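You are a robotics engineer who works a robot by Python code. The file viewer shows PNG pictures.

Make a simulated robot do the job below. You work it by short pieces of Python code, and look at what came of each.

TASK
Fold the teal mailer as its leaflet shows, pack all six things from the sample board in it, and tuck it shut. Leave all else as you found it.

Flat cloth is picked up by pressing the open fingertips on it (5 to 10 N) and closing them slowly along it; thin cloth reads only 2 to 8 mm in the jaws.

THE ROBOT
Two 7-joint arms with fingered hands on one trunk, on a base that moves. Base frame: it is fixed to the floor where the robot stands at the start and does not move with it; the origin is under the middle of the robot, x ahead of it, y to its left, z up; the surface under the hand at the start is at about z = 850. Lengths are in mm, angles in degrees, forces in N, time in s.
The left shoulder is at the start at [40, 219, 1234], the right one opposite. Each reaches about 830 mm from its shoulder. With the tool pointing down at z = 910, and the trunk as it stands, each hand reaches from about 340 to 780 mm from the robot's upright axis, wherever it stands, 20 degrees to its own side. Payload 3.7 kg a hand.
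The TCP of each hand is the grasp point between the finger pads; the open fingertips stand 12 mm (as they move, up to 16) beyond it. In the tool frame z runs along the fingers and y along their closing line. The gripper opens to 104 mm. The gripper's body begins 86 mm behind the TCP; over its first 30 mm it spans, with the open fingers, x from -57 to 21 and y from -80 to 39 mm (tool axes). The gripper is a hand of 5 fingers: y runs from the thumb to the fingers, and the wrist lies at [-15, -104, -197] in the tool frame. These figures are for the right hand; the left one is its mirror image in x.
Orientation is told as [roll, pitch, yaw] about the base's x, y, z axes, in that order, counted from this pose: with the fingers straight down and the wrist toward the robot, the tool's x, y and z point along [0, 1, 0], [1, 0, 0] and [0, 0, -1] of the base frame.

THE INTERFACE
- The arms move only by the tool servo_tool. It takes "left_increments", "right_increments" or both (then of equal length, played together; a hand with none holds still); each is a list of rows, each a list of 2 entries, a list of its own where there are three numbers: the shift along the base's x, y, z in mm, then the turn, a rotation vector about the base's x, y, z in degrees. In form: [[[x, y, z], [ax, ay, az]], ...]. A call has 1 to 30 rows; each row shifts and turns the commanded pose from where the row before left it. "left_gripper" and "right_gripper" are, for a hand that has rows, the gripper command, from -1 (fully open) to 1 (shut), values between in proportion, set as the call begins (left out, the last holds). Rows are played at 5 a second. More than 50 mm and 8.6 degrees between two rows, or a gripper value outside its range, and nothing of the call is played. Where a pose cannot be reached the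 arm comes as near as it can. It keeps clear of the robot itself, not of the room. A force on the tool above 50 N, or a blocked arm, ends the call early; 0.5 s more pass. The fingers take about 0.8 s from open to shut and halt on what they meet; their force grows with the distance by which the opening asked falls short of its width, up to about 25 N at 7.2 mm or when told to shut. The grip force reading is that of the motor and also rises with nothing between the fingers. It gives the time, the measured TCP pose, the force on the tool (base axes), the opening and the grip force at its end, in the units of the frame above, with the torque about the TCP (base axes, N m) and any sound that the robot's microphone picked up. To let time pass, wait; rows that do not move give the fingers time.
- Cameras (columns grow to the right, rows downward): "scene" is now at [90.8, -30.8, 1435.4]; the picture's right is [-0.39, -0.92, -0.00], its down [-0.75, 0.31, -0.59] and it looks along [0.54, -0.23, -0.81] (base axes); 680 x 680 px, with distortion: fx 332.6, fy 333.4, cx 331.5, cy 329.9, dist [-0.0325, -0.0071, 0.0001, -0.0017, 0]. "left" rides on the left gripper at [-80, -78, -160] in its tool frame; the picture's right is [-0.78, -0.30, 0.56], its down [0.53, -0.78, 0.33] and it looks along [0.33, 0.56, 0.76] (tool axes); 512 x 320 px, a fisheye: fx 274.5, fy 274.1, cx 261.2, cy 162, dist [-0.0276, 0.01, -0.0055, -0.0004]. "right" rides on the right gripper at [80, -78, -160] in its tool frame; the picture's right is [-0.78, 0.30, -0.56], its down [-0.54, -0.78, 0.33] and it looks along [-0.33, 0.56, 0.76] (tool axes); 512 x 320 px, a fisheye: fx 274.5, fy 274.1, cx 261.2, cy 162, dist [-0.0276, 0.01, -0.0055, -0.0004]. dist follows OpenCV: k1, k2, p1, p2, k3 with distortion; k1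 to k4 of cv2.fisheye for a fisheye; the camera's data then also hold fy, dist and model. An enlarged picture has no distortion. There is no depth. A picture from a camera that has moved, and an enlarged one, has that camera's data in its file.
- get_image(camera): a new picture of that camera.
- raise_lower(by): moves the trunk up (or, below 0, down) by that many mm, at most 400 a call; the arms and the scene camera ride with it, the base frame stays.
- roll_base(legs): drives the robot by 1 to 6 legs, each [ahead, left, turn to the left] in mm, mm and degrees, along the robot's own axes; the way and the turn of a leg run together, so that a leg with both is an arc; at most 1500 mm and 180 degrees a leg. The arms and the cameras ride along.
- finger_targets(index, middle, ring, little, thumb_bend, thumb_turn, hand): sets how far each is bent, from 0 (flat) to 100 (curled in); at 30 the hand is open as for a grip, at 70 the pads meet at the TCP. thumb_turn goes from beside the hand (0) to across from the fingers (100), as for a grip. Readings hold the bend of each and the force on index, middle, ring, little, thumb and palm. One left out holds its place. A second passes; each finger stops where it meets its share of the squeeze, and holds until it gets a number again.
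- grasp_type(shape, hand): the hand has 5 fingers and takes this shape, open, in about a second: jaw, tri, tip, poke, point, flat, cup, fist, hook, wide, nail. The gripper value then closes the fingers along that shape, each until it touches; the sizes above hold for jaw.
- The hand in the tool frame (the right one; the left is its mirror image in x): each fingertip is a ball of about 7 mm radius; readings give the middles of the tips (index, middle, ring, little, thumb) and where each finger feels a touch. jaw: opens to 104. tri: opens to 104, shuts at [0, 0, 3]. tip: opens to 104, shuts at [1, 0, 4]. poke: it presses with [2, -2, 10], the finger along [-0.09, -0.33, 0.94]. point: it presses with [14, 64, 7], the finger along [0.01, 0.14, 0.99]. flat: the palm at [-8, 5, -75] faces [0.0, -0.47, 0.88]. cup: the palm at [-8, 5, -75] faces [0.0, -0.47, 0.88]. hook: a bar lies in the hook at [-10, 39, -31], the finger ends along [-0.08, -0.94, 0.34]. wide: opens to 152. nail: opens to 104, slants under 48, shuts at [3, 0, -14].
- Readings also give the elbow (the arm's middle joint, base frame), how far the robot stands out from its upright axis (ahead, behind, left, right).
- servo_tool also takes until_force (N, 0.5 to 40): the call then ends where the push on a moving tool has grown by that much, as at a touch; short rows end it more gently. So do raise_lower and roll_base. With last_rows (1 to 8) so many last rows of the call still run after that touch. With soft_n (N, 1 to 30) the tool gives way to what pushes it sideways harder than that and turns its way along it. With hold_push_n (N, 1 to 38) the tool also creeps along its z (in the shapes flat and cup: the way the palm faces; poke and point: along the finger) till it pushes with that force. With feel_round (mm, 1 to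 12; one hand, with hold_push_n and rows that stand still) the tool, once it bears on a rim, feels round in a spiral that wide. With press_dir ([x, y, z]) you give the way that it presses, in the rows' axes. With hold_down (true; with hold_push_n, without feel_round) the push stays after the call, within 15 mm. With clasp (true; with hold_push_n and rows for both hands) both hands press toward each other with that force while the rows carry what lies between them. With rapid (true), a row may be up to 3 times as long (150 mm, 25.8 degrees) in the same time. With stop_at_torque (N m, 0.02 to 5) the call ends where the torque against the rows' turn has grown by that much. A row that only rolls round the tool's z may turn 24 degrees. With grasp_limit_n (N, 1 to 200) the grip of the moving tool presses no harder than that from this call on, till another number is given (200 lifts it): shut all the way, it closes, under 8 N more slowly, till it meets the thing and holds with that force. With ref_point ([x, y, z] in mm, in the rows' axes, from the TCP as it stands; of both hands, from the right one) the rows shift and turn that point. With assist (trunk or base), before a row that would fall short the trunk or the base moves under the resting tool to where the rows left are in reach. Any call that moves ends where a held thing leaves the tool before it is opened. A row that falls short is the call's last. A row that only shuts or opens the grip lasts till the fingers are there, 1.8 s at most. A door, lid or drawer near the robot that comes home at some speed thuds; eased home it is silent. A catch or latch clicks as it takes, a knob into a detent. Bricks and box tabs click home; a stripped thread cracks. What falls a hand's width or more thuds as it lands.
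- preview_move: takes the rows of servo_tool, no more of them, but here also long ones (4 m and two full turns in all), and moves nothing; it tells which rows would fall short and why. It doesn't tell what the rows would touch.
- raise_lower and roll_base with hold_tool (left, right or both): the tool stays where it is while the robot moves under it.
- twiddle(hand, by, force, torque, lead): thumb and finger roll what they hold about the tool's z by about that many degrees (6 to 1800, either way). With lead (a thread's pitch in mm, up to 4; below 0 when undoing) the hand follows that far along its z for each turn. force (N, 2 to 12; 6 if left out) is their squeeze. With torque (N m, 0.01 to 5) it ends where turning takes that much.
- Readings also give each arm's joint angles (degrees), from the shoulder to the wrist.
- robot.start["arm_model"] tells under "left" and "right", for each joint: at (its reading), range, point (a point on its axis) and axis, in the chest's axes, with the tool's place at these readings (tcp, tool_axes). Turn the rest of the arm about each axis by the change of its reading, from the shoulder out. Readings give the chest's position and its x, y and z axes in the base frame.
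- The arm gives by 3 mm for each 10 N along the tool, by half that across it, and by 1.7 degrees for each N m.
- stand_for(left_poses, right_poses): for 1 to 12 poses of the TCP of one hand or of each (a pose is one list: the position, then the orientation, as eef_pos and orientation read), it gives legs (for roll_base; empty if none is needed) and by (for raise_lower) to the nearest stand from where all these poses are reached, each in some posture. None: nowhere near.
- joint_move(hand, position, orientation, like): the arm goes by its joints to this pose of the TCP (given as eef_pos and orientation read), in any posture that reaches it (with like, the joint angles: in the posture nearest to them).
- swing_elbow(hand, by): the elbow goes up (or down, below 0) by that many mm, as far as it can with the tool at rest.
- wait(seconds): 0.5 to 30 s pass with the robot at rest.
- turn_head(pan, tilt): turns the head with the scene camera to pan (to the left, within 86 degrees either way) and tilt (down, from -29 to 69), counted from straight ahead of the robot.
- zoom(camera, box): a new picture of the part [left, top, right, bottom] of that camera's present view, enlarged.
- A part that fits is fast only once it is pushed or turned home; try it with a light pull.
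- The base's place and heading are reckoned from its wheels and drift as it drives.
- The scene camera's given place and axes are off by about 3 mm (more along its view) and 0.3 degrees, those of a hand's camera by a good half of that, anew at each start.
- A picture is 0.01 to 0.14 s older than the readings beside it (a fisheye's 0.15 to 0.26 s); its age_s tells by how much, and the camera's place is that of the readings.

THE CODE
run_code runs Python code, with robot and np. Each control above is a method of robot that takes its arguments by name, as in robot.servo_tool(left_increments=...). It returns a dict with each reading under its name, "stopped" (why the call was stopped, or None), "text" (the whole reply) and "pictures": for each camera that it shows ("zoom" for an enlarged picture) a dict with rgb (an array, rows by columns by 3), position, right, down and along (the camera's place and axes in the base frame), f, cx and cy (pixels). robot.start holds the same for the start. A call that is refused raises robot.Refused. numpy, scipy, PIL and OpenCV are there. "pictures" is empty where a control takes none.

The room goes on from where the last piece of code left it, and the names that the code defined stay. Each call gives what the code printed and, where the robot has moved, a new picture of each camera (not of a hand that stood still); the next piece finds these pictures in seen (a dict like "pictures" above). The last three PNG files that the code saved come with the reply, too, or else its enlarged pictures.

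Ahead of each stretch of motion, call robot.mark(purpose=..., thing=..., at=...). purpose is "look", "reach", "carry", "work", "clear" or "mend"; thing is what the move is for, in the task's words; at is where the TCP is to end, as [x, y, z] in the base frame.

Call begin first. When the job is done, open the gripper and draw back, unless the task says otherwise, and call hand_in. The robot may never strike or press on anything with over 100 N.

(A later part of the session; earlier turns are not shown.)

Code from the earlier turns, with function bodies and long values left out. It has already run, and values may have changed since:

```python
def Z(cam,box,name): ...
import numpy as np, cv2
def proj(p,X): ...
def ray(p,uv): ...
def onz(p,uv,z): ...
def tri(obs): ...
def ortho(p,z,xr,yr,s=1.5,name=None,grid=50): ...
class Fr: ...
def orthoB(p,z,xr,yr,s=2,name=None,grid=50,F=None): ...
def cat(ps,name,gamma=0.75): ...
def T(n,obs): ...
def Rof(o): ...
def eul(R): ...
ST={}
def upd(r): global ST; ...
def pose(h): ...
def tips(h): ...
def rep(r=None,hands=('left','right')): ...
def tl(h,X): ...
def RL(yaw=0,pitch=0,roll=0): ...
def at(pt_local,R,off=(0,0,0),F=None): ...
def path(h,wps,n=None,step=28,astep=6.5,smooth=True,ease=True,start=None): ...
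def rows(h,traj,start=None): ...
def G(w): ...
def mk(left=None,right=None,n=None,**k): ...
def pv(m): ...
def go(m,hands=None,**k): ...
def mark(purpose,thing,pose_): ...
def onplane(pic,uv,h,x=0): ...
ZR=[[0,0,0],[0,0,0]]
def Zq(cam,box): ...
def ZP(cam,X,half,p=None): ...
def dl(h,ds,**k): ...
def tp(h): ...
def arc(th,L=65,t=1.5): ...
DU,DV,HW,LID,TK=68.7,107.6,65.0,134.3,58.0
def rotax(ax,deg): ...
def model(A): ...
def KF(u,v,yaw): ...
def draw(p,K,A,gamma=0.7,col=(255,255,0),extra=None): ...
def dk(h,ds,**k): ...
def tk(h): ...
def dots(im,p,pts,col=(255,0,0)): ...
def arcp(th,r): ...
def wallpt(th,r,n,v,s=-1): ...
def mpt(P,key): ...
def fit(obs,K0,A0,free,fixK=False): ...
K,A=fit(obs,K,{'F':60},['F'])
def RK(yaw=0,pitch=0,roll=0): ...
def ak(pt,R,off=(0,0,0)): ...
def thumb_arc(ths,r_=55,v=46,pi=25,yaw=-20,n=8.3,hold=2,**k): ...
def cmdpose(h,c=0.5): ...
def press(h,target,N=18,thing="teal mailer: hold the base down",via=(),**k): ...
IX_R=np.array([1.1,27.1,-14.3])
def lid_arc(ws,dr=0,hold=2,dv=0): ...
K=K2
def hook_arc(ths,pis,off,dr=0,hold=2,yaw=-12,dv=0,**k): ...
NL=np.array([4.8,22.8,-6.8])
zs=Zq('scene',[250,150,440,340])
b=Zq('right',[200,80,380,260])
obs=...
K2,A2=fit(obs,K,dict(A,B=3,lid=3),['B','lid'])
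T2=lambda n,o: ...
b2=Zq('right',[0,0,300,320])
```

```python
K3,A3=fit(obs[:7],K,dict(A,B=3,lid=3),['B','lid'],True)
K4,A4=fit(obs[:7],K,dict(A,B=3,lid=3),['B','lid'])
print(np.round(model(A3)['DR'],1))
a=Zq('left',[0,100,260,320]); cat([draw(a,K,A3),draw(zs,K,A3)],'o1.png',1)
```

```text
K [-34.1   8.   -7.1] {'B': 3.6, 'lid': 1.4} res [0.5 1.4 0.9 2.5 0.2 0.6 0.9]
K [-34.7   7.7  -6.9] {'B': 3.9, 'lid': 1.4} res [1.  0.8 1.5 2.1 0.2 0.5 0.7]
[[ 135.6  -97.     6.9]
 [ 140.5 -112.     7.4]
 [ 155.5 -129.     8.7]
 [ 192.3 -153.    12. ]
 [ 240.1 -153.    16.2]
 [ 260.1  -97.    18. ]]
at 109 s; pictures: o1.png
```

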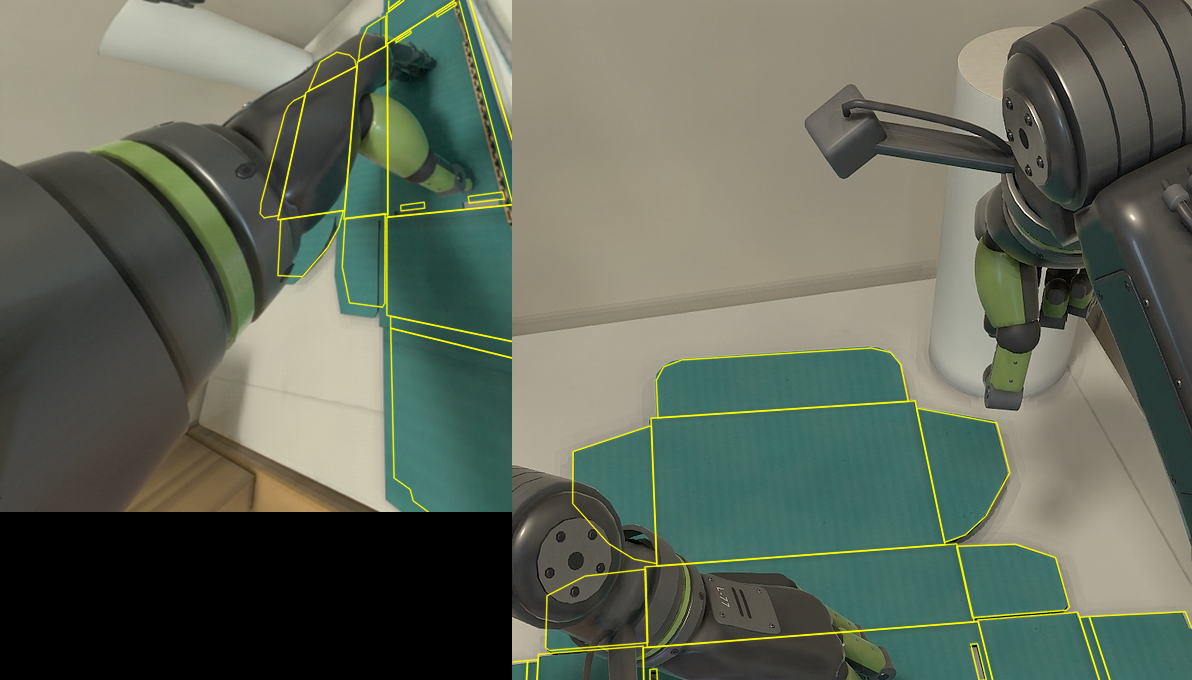

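```python
A.update(A3)
def upd(r):
    global ST
    for h in('left','right'): ST.pop(h+'_touch',None)
    for k,v in r.items():
        if k not in('pictures','text'): ST[k]=v
    return r
mark("mend","teal mailer: get the index under the lid",ak([248,-117,9],RK(-12,-4),IX_R))
r=robot.finger_targets(hand='right',thumb_bend=15,thumb_turn=55); upd(r); print(ST['right_fingertips'],ST['right_bend'],ST['right_shape'])
zs=Zq('scene',[330,170,450,290]); b=Zq('right',[130,90,400,320]); cat([b,zs],'o1.png',0.6)
```

```text
[[1.1, 27.8, -14.7], [-8.4, -3.4, -46.9], [-24.2, -7.4, -55.9], [-36.0, -9.2, -61.2], [15.1, -59.4, -1.1]] [65.0, 93.0, 95.0, 96.0, 38.0, 97.0] fingers
at 112 s; pictures: scene, right, o1.png
```

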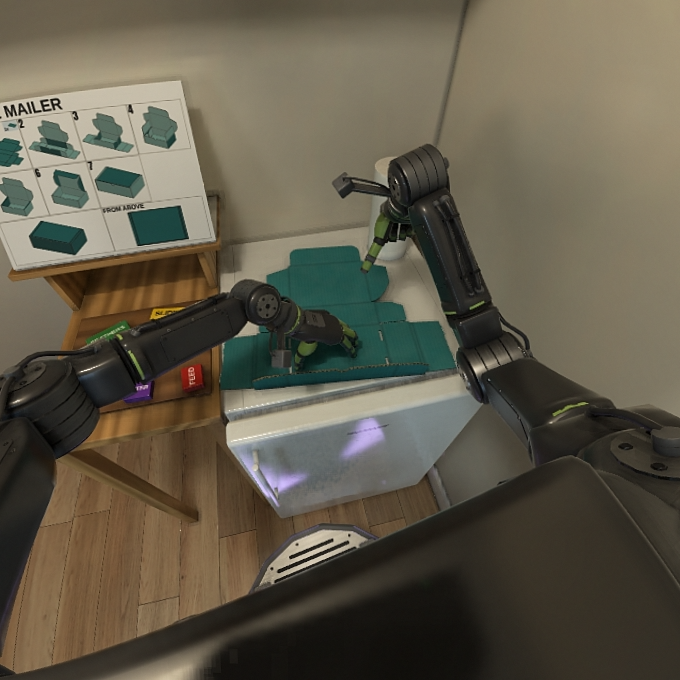

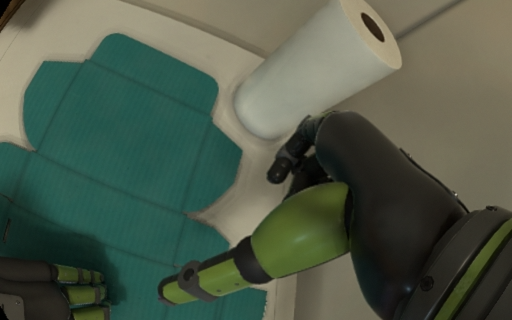

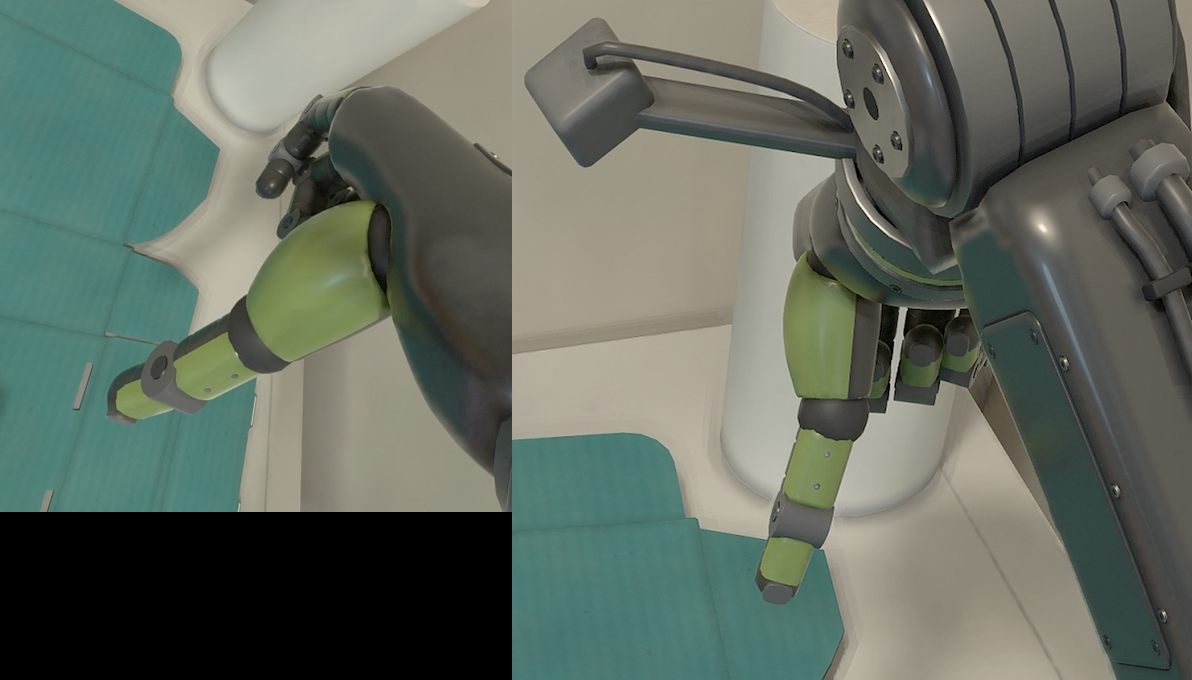

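```python
r=robot.finger_targets(hand='right',thumb_bend=15,thumb_turn=0); upd(r); print(ST['right_fingertips'],ST['right_bend'],ST['right_shape'])
zs=Zq('scene',[330,170,450,290]); b=Zq('right',[100,60,400,320]); cat([b,zs],'o1.png',0.6)
```

```text
[[1.1, 27.8, -14.7], [-8.4, -3.4, -46.9], [-24.2, -7.4, -55.9], [-36.0, -9.2, -61.2], [98.4, -52.0, -55.4]] [65.0, 93.0, 95.0, 96.0, 26.0, 24.0] fingers
at 117 s; pictures: scene, right, o1.png
```

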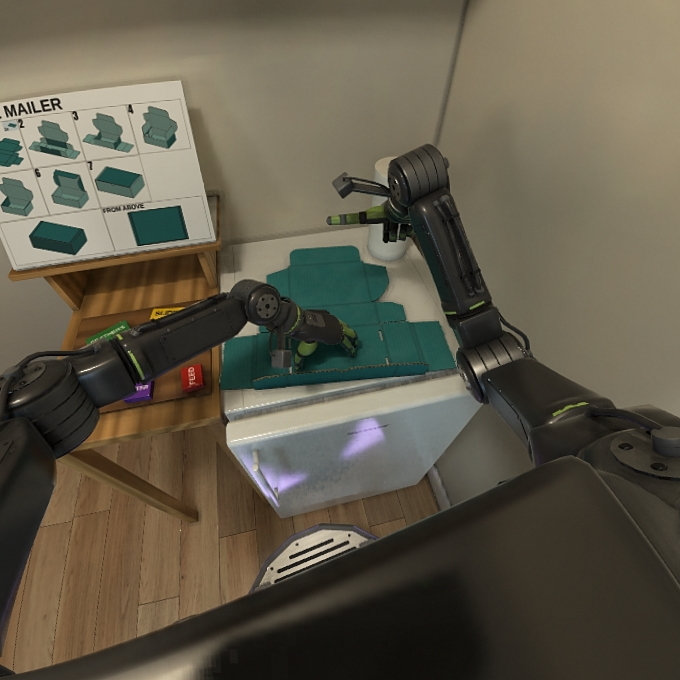

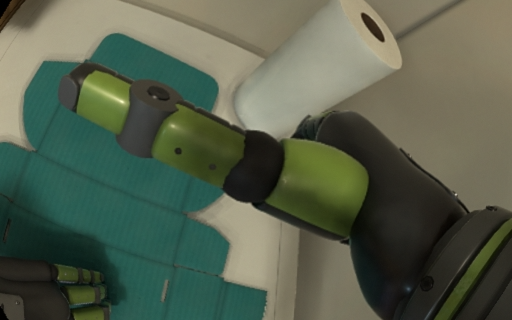

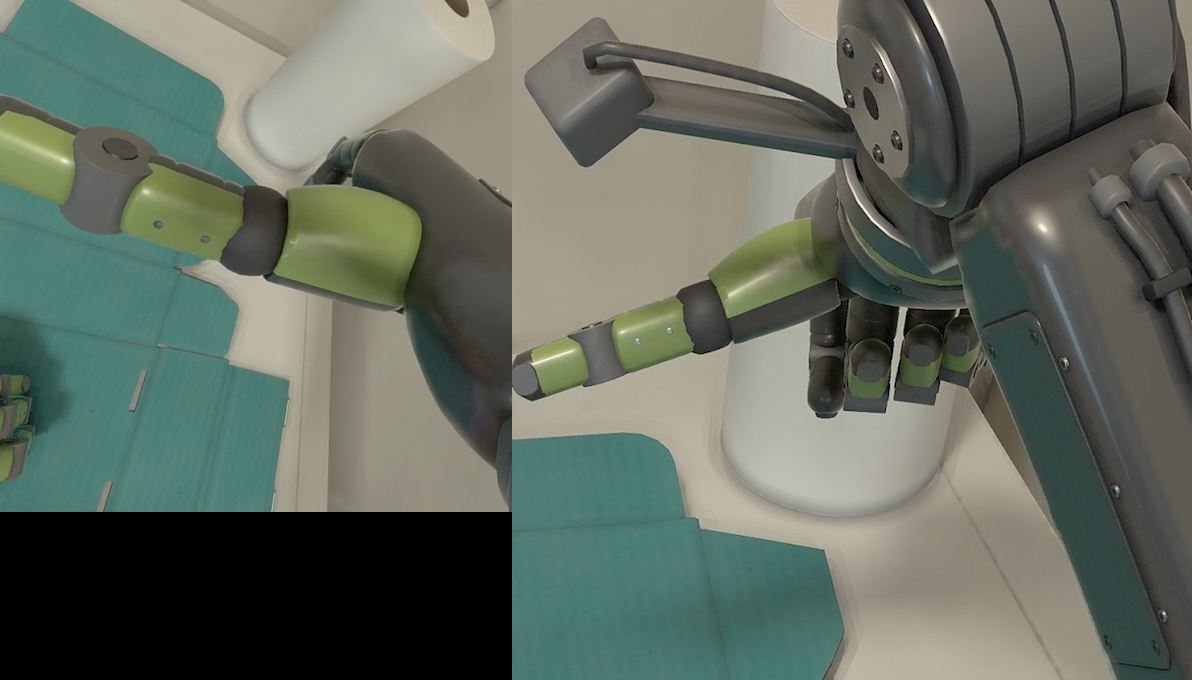

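```python
IX_R=np.array([1.1,27.8,-14.7]); Rr=RK(-11,-4)
w=[ak([220,-114,115],Rr,IX_R),ak([260,-115,55],Rr,IX_R),ak([269,-115,24],Rr,IX_R),ak([269,-115,9.5],Rr,IX_R)]
m=mk(None,w,step=25); pv(m)
r=go(m); tk('right')
r=dk('right',[(-3,0,-0.3),(-5,0,0),(-5,0,0),(-5,0,0),(-4,0,0.5),(0,0,0)]); tk('right'); print(ST.get('right_touch'))
zs=Zq('scene',[330,220,430,320]); b=Zq('right',[150,90,350,290]); cat([b,zs],'o1.png',0.6)
```

```text
12 rows: every row is in reach
right fingertips at the last pose, as now bent (base frame): [[692.0, -351.0, 858.0], [662.0, -348.0, 893.0], [653.0, -361.0, 902.0], [647.0, -371.0, 908.0], [683.0, -228.0, 934.0]]
t 121.8 stopped: None {}
  >> ["right joints allow a turn about the tool's z of: [30.0, -50.0]"]
right tcp [ 190.4 -130.4   -5.4] rpy [  0.    3.9 -18. ] F [-0.6  0.2 -0.1] w 129.8 ff [0.1, 0.3, 0.0, 0.0, 0.0, 0.1] elbow [-196. -138.  198.] q [ 49.  16. -13.  47.   6. -64.  27.]
right K index [ 268.4 -113.8    7.4] thumb [228.4   2.8  82.9] F [-0.7  0.1 -0.1]
t 123.6 stopped: None {}
  >> ["right joints allow a turn about the tool's z of: [50.0, -60.0]"]
right tcp [ 171.5 -129.6   -2.3] rpy [  0.    3.8 -17.9] F [ 7.  -1.7  0.8] w 131.8 ff [5.9, 4.3, 0.0, 0.1, 0.0, 0.0] elbow [-212. -150.  178.] q [ 44.  17. -13.  57.   6. -69.  28.]
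right K index [ 251.2 -115.7    9.5] thumb [209.2   1.1  86. ] F [ 7.1 -0.9  0.8]
[[0.8, 36.7, -21.1], [-10.7, 34.3, -22.6], None, None, None]
at 125 s; pictures: scene, right, o1.png
```

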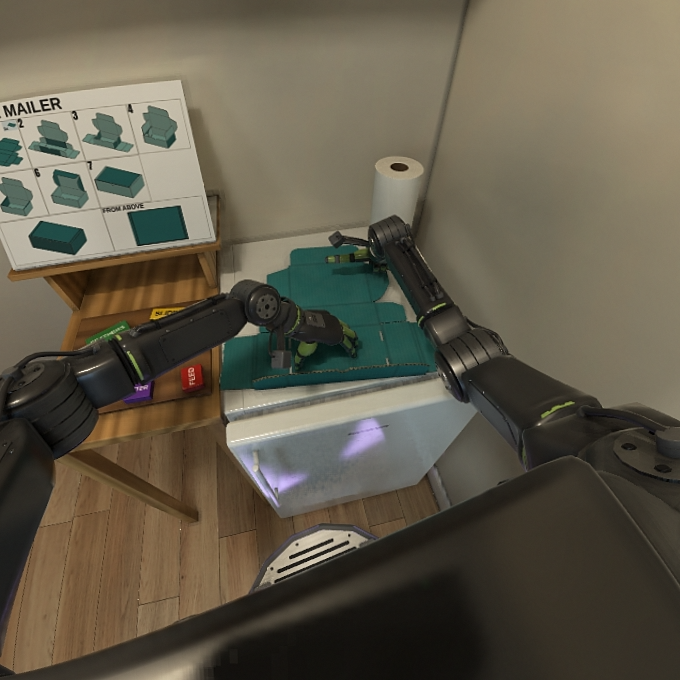

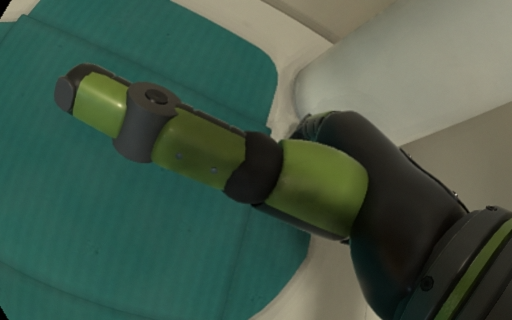

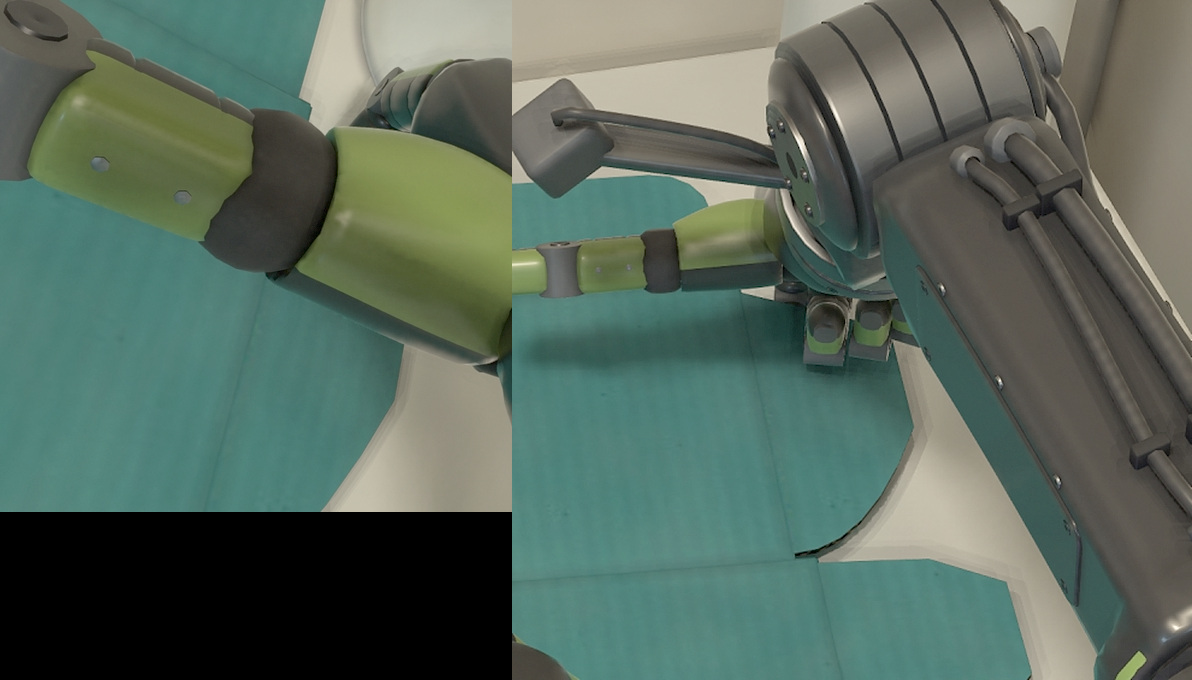

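```python
mark("work","teal mailer: fold the back wall up",ak([85,-118,185],Rr,IX_R))
r=robot.finger_targets(hand='right',middle=100,ring=100,little=100); upd(r); print(ST['right_fingertips'],ST['right_bend'],ST['right_finger forces'])
r=hook_arc([5,11,18,25,32,38,43],[-4,-4,-4,-4,-3,-2,-1],IX_R,dr=3.0,yaw=-11,dv=-3)
zs=Zq('scene',[250,150,440,340]); b=Zq('right',[0,0,400,320]); cat([b,zs],'o1.png',0.8)
```

```text
[[1.3, 28.8, -13.2], [-11.4, -4.2, -59.6], [-24.8, -9.1, -62.8], [-36.4, -10.5, -67.5], [108.0, -38.4, -85.9]] [62.0, 100.0, 100.0, 100.0, 14.0, 1.0] [1.4, 1.2, 0.0, 0.0, 0.1, 0.0]
from 2.9 179.1 [ 247.5 -114.9   10.7]
t 129.4 stopped: None {}
  >> ["right joints allow a turn about the tool's z of: [90.0, -100.0]"]
right tcp [ 123.7 -125.7  108.7] rpy [ -0.2   1.  -18. ] F [ 0.8 -0.6 -1.4] w 130.9 ff [1.4, 0.1, 0.0, 0.1, 0.0, 0.1] elbow [-229. -180.  172.] q [ 40.  22. -12.  86.   8. -91.  30.]
angle 42.6 r 179.5 v -117.2 radial -0.32 normal 1.61 [[0.5, 23.2, -17.5], None, None, None, None] [0.9, 28.0, -13.7]
at 131 s; pictures: scene, right, o1.png
```

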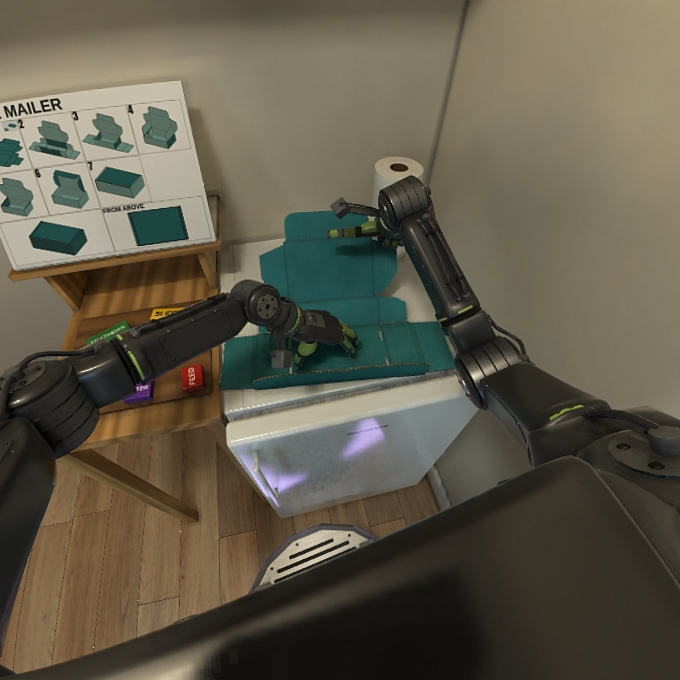

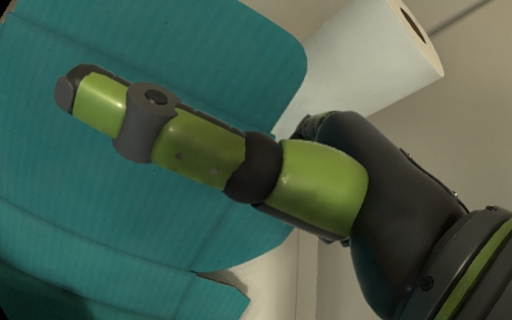

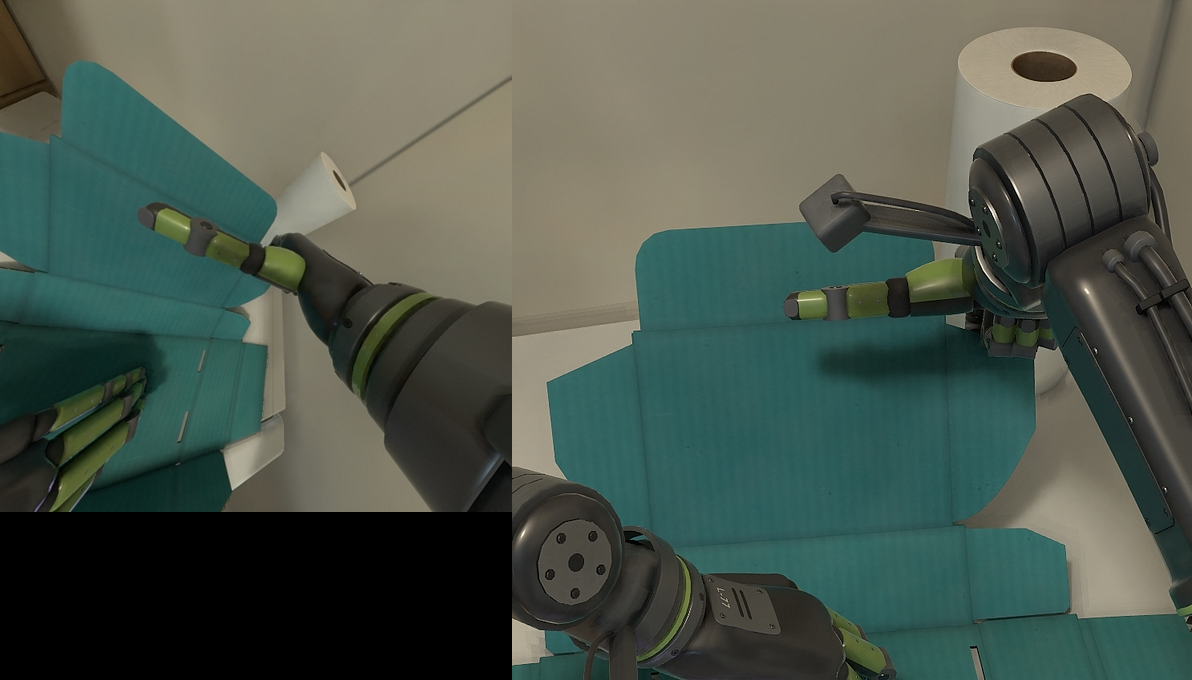

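```python
r=hook_arc([48,55,62,69,76,81,84],[1,3,6,9,11,13,14],IX_R,dr=-3.5,yaw=-11,dv=-6)
zs=Zq('scene',[230,190,450,400]); b=Zq('right',[0,0,400,320]); cat([b,zs],'o1.png',0.8)
```

```text
from 42.6 179.5 [ 201.  -117.2  122.9]
t 135.0 stopped: None {}
  >> ["right joints allow a turn about the tool's z of: [80.0, -240.0]"]
right tcp [  14.7 -120.   157.1] rpy [  0.3 -13.5 -18.2] F [ 1.6  1.2 -0.3] w 130.6 ff [1.2, 0.0, 0.0, 0.0, 0.0, 0.0] elbow [-306. -212.  126.] q [ 21.  27.  -9. 124.   1. -99.  37.]
angle 83.9 r 177.4 v -124.5 radial -0.15 normal 1.42 [[1.0, 22.4, -14.2], None, None, None, None] [0.9, 28.0, -13.7]
at 136 s; pictures: scene, right, o1.png
```

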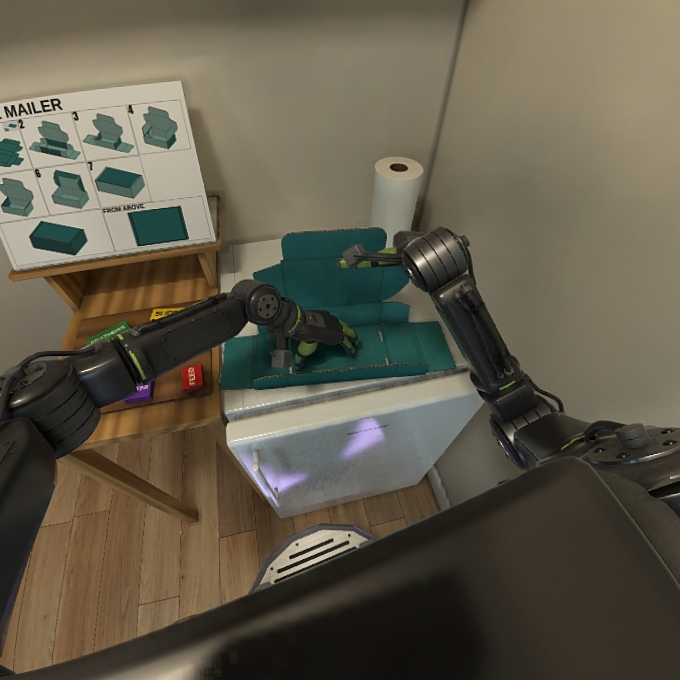

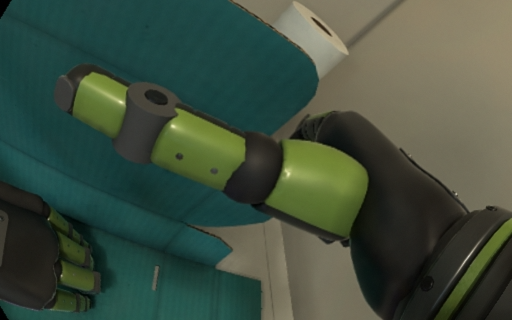

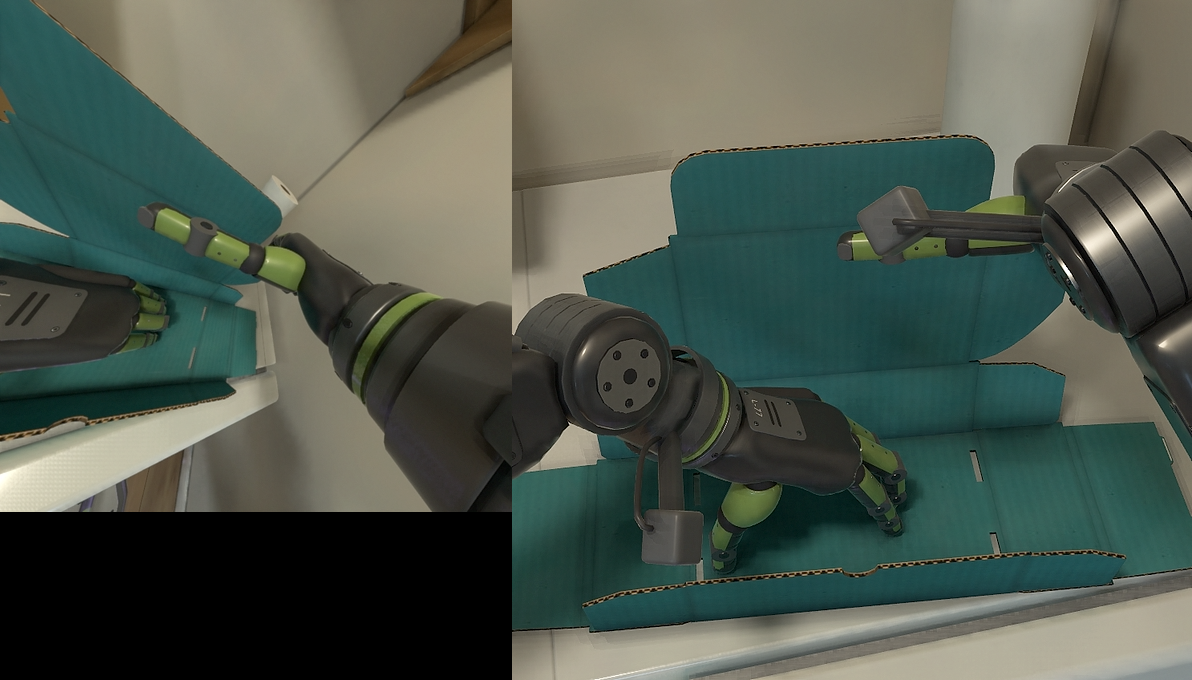

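```python
r=hook_arc([80,72,63,54,46,41],[13,11,9,7,5,4],IX_R,dr=-1.5,yaw=-11,dv=0)
zs=Zq('scene',[230,190,450,400]); cat([zs],'o1.png',0.8)
```

```text
from 83.9 177.4 [  87.6 -124.5  177.9]
t 140.4 stopped: None {}
  >> ["right joints allow a turn about the tool's z of: [100.0, -110.0]"]
right tcp [ 124.2 -132.9   99.4] rpy [ -0.3  -4.4 -18.2] F [ 1.3  0.4 -0.1] w 130.3 ff [0.4, 0.0, 0.0, 0.1, 0.1, 0.0] elbow [-245. -185.  160.] q [ 36.  23. -12.  89.   6. -85.  32.]
angle 40.9 r 175.0 v -124.1 radial 0.85 normal 0.87 [[0.5, 23.3, -17.8], None, None, None, None] [2.0, 27.6, -12.8]
at 141 s; pictures: scene, right, o1.png
```

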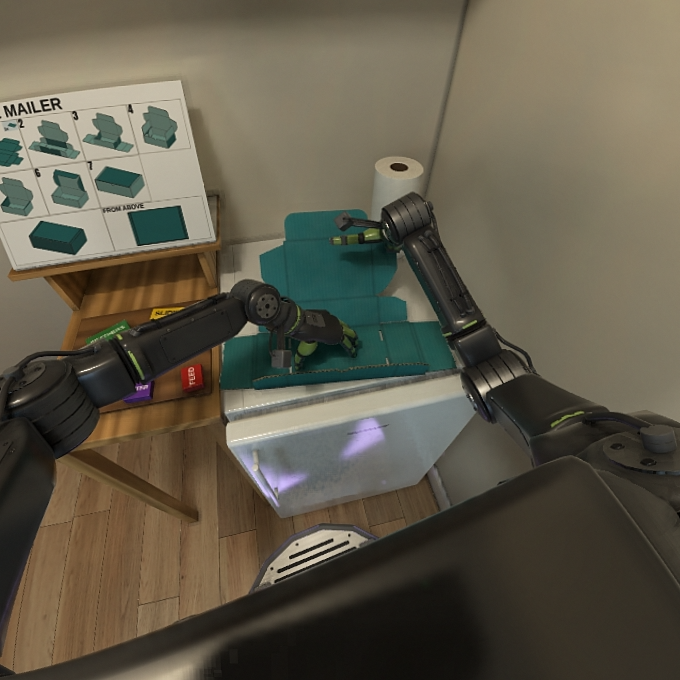

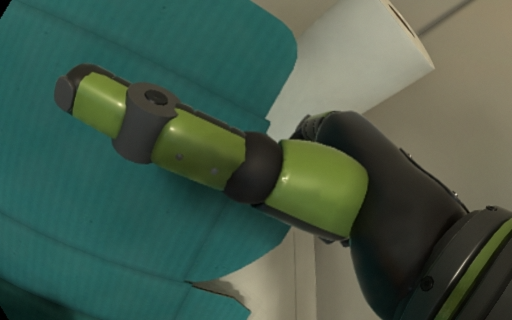

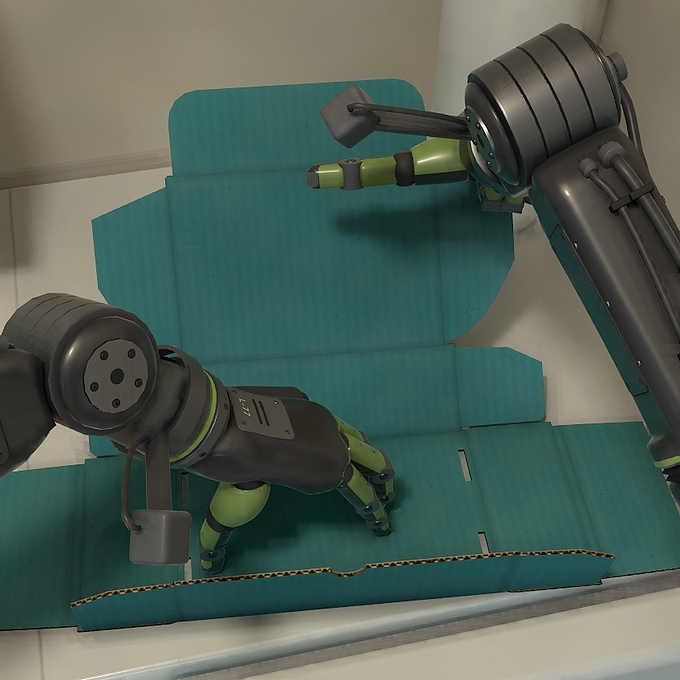

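```python
sl=cmdpose('left'); pk=K.l(pose('left')[0])
tgt=ak([-3,211,12.5],RK(-15,2))
wl=[ak(pk+[0,2,16],RK(-80)),ak([-10,120,40],RK(-52,1)),ak([-3,205,28],RK(-18,2)),ak([-3,211,19],RK(-15,2))]
n=14
trl=path('left',wl,n=n,start=sl)
trr=[ak(wallpt(th,175,0,-124.5,1),RK(-11,4),IX_R) for th in [38,35]+[34]*(n-1)]
m={'left_increments':[ZR]+rows('left',trl,start=sl),'right_increments':rows('right',trr)}
pv(m); mark("reach","teal mailer: hold it by the left side panel",tgt)
r=go(m); tk('left'); tk('right')
zs=Zq('scene',[190,190,450,420]); a=Zq('left',[150,0,512,320]); A.update(B=32,lid=2); cat([draw(zs,K,A),draw(a,K,A)],'o1.png',1)
```

```text
15 rows: every row is in reach
left fingertips at the last pose, as now bent (base frame): [[558.0, 1.0, 865.0], [566.0, 15.0, 864.0], [575.0, 30.0, 868.0], [580.0, 45.0, 886.0], [459.0, 63.0, 866.0]]
right fingertips at the last pose, as now bent (base frame): [[637.0, -347.0, 948.0], [601.0, -344.0, 993.0], [590.0, -353.0, 995.0], [585.0, -363.0, 999.0], [619.0, -220.0, 1016.0]]
t 147.6 stopped: None {}
  >> ["left joints allow a turn about the tool's z of: [30.0, -150.0]", "right joints allow a turn about the tool's z of: [90.0, -100.0]"]
left tcp [-12.5 221.5  18.6] rpy [ -0.7  -0.7 -21.9] F [-0.3  0.5 -0.4] w 94.7 ff [0.0, 0.1, 0.1, 0.1, 0.0, 0.0] elbow [-259.  522.  276.] q [ 68.  31. -92.  97.  40. -52.  52.]
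right tcp [ 138.2 -133.7   83.1] rpy [  0.1  -3.8 -18.2] F [ 0.1 -0.7  0.2] w 130.3 ff [0.0, 0.1, 0.0, 0.0, 0.1, 0.0] elbow [-243. -181.  161.] q [ 36.  22. -12.  85.   6. -82.  31.]
left K index [ 51.  193.6  15.9] thumb [-62.2 229.7  16.7] F [-0.3  0.4 -0.4]
right K index [ 215.  -122.7   97.7] thumb [166.   -5.  166.5] F [ 0.2 -0.7  0.2]
at 149 s; pictures: scene, right, left, o1.png
```

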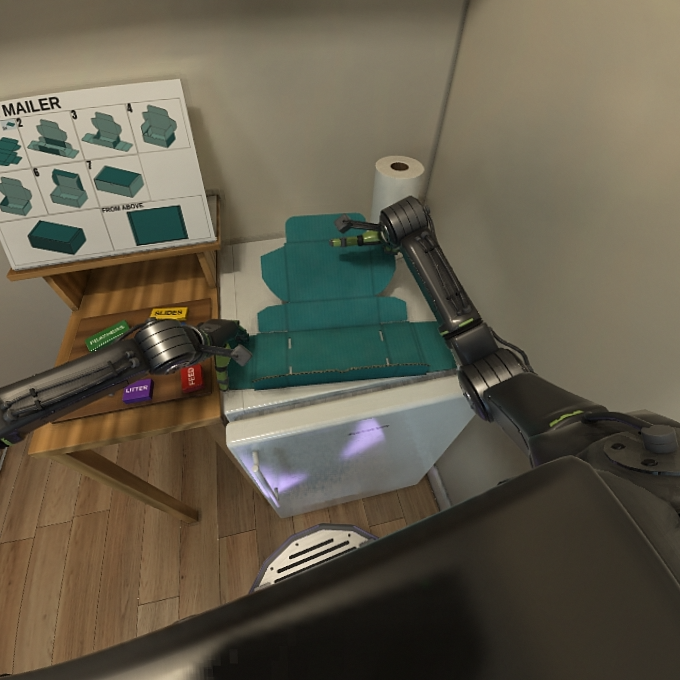

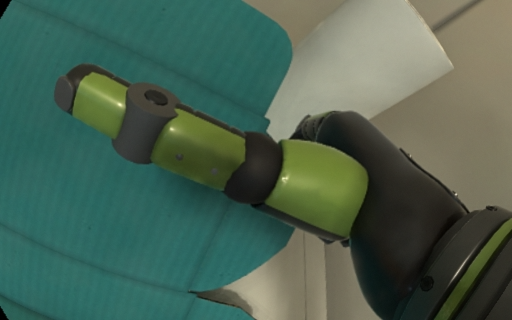

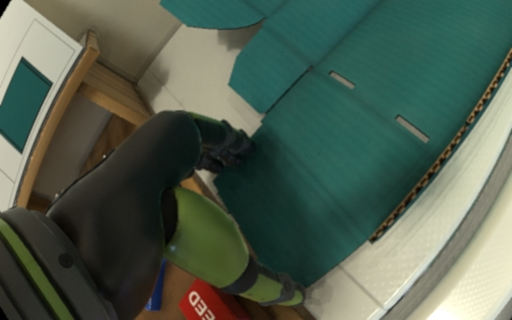

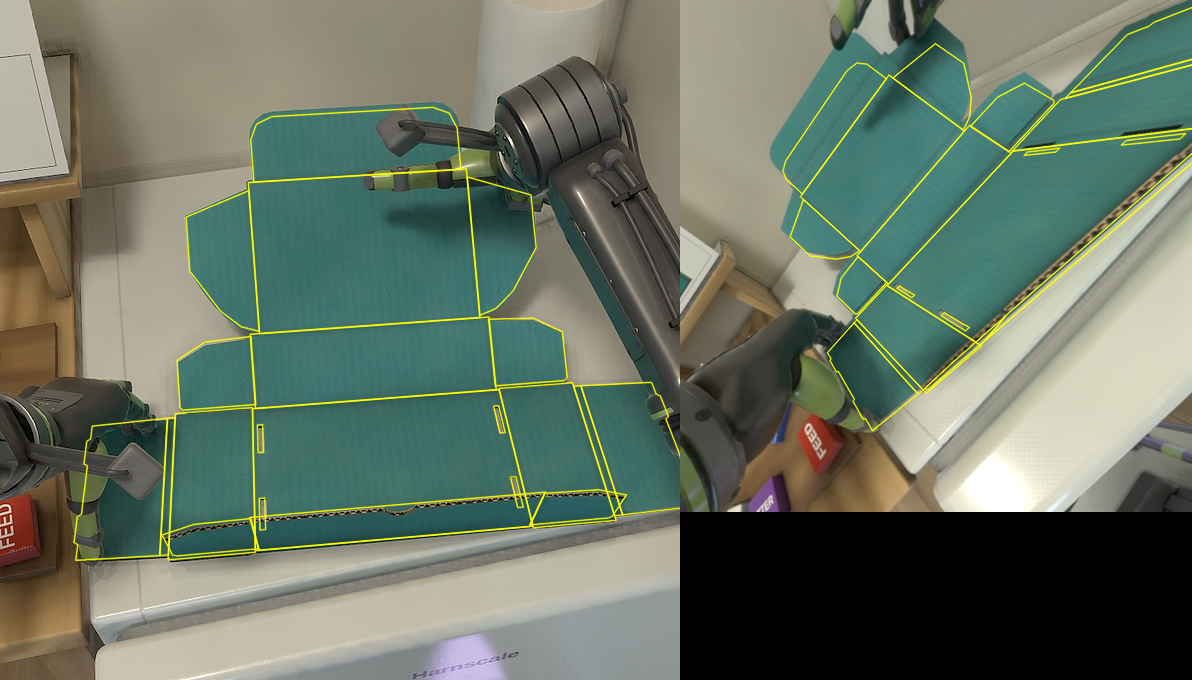

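```python
robot.mark(purpose="reach", thing="teal mailer: face it squarely for the folds", at=ST['right_eef_pos'])
r=robot.roll_base(legs=[[0,0,-18]],hold_tool='both'); rep(r); print(r['robot x, y, heading'],r['stands out']); tk('left'); tk('right')
r=robot.turn_head(pan=-2,tilt=52); upd(r)
zs=Zq('scene',[190,190,470,420]); cat([draw(zs,K,A)],'o1.png',1)
```

```text
t 152.8 stopped: None {}
left tcp [-13.8 224.   17.4] rpy [ -0.9  -0.5 -22.2] F [ 0.  -0.3  0.3] w 94.7 ff [0.1, 0.1, 0.0, 0.0, 0.0, 0.0] elbow [-216.  544.  294.] q [ 62.  55. -90. 113.  32. -54.  65.]
right tcp [ 138.1 -130.6   83.1] rpy [ -0.1  -4.  -18.2] F [-0.3  0.1  0.5] w 130.2 ff [0.1, 0.0, 0.0, 0.1, 0.0, 0.0] elbow [-262. -151.  201.] q [ 51.   2. -24.  62.   2. -72.  28.]
[-2.2, 0.2, -17.8] [752.0, 286.0, 533.0, 290.0]
left K index [ 49.2 195.7  14.5] thumb [-63.7 232.4  15.7] F [ 0.1 -0.3  0.3]
right K index [ 214.5 -119.5   97.8] thumb [165.3  -1.6 165.9] F [-0.3  0.   0.5]
at 155 s; pictures: scene, right, o1.png
```

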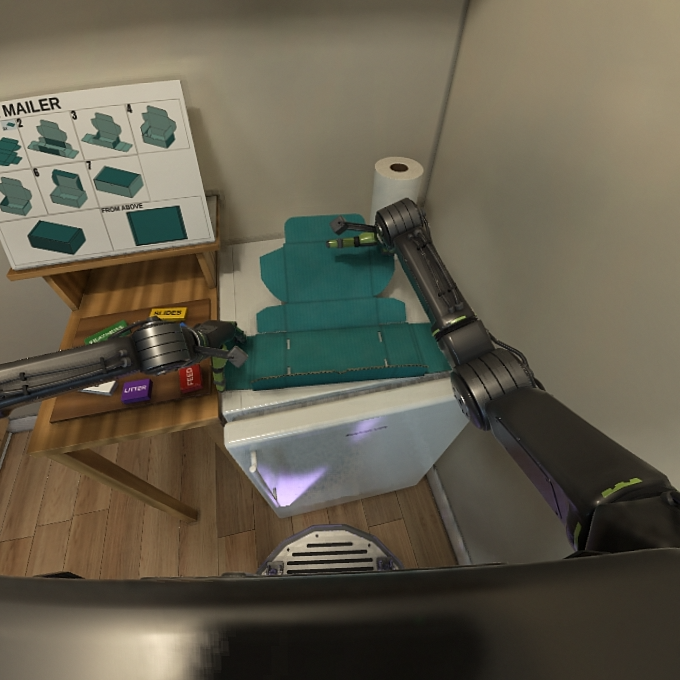

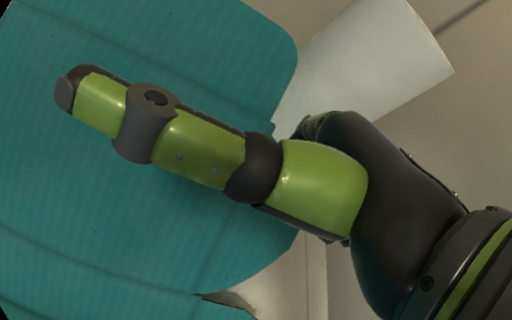

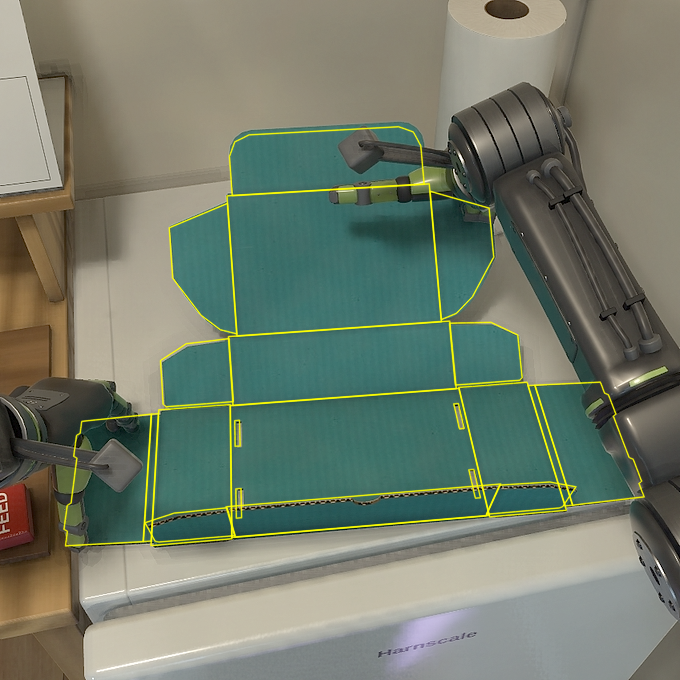

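```python
r=press('left',ak([0,208,12.5],RK(-20,2)),18,thing="teal mailer: hold it by the left side panel")
print(np.round(K.l(tips('left')),1))
ths=[38,46,55,64,73,82,91,100,109,118,126,132]; pis=[5,6,8,10,12,14,16,18,20,21,22,22]; yaws=[-11,-10,-9,-8,-7,-5,-3,0,3,5,7,8]
rr=[175,175,174.5,174,173.5,173,172,171,170,169,168,168]; vv=np.linspace(-123,-133,12)
tr=[ak(wallpt(th,r_,0,v,1),RK(y,pi),IX_R) for th,pi,y,r_,v in zip(ths,pis,yaws,rr,vv)]
m={'right_increments':rows('right',tr)}; pv(m)
```

```text
t 157.4 stopped: None {}
  >> ["left joints allow a turn about the tool's z of: [30.0, -130.0]"]
left tcp [ -7.9 212.6  20.1] rpy [  0.   -1.7 -27.2] F [-0.5 -0.2  0.2] w 94.7 ff [0.1, 0.1, 0.0, 0.0, 0.0, 0.0] elbow [-210.  539.  293.] q [ 63.  54. -90. 112.  33. -51.  60.]
t 159.3 stopped: stopped in row 5 (left hand): the force on the tool changed by as much as was asked; the commanded pose now lies on the row's line, as far along as the tool got {}
  >> ["left joints allow a turn about the tool's z of: [30.0, -130.0]", "stopped in row 5 (left hand): the force on the tool changed by as much as was asked; the commanded pose now lies on the row's line, as far along as the tool got"]
left tcp [ -7.6 210.5  13.3] rpy [  0.   -1.6 -27.2] F [ 0.4 -0.   0.8] w 94.2 ff [0.1, 0.0, 0.0, 0.1, 0.5, 0.0] elbow [-209.  535.  289.] q [ 62.  53. -90. 111.  32. -51.  60.]
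t 161.0 stopped: None {}
  >> ["left joints allow a turn about the tool's z of: [30.0, -130.0]"]
left tcp [ -6.2 209.9  12.2] rpy [  0.   -1.6 -27.3] F [-0.3  1.  18.6] w 92.8 ff [0.0, 7.3, 0.1, 0.1, 11.0, 0.1] elbow [-209.  530.  288.] q [ 62.  53. -90. 110.  32. -50.  60.]
left K index [ 56.5 177.8  10.4] thumb [-52.7 224.6   9.2] F [-0.4  0.9 18.6]
[[ 56.5 177.8  10.4]
 [ 61.  194.5   9.2]
 [ 68.9 209.   13.8]
 [ 70.5 224.5  32.8]
 [-52.7 224.6   9.2]]
12 rows: every row is in reach
right fingertips at the last pose, as now bent (base frame): [[387.0, -292.0, 976.0], [339.0, -300.0, 1009.0], [332.0, -313.0, 1009.0], [329.0, -323.0, 1012.0], [311.0, -177.0, 1019.0]]
at 162 s; pictures: scene, left
```

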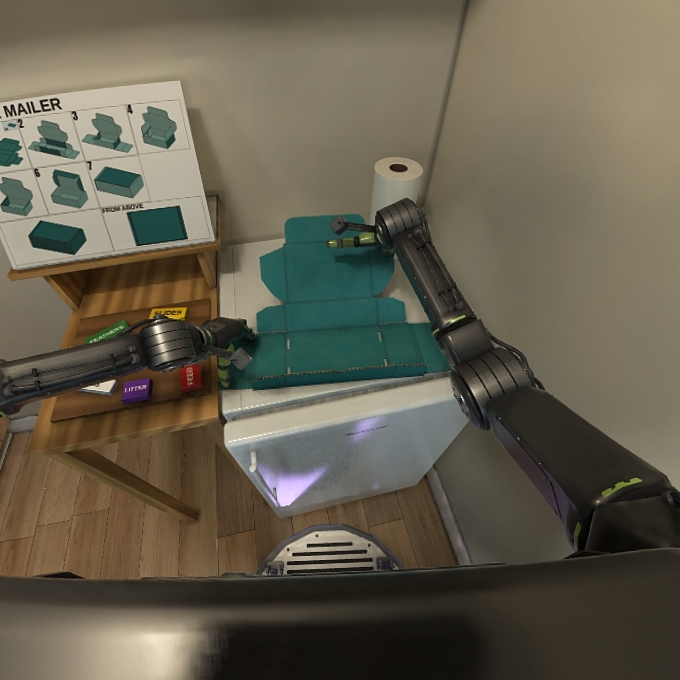

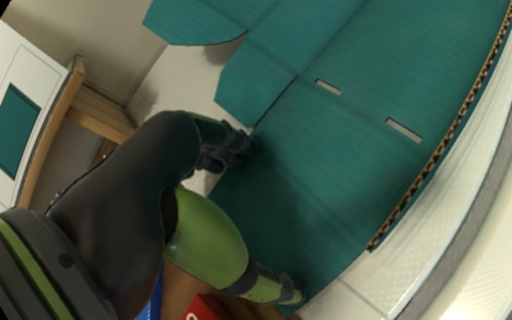

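```python
mark("work","teal mailer: break the back crease",tr[-1])
upd(robot.finger_targets(hand='left',index=90))
upd(robot.finger_targets(hand='right',thumb_bend=40,thumb_turn=100))
r=go({'left_increments':[ZR]*3},hold_push_n=18,hold_down=True); print(ST['right_fingertips'])
m={'right_increments':rows('right',tr[:10])+[ZR]*2}
r=go(m); tk('right'); print(ST.get('right_touch'))
zs=Zq('scene',[190,220,490,470]); a=Zq('left',[150,0,512,320]); cat([draw(zs,K,dict(A,B=114,lid=7)),a],'o1.png',1)
```

```text
t 166.7 stopped: None {}
  >> ["left joints allow a turn about the tool's z of: [30.0, -130.0]"]
left tcp [ -3.  210.7  13.8] rpy [ -0.1  -2.8 -26.9] F [ 3.   1.6 18.6] w 85.3 ff [12.4, 0.0, 0.1, 0.1, 6.6, 0.1] elbow [-212.  535.  290.] q [ 62.  53. -90. 110.  31. -50.  61.]
[[1.8, 27.6, -12.8], [-12.0, -3.4, -60.7], [-24.8, -9.1, -62.8], [-36.4, -10.5, -67.5], [0.4, -48.2, 3.7]]
t 169.6 stopped: None {}
  >> ["right joints allow a turn about the tool's z of: [80.0, -250.0]"]
right tcp [ -83.2 -119.3  134.2] rpy [ -0.1 -22.1  -1.8] F [-0.9  2.1  7.1] w 66.8 ff [6.8, 7.1, 0.0, 0.0, 0.1, 0.0] elbow [-456. -286.  131.] q [ 16.  34. -27. 132.   9. -75.  36.]
right K index [  -8.3 -129.1  159. ] thumb [ -74.8 -136.2  113.6] F [-1.1  2.   7.1]
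[[2.0, 29.0, -11.6], [-8.1, 22.9, -24.8], None, None, None]
at 170 s; pictures: scene, right, left, o1.png
```

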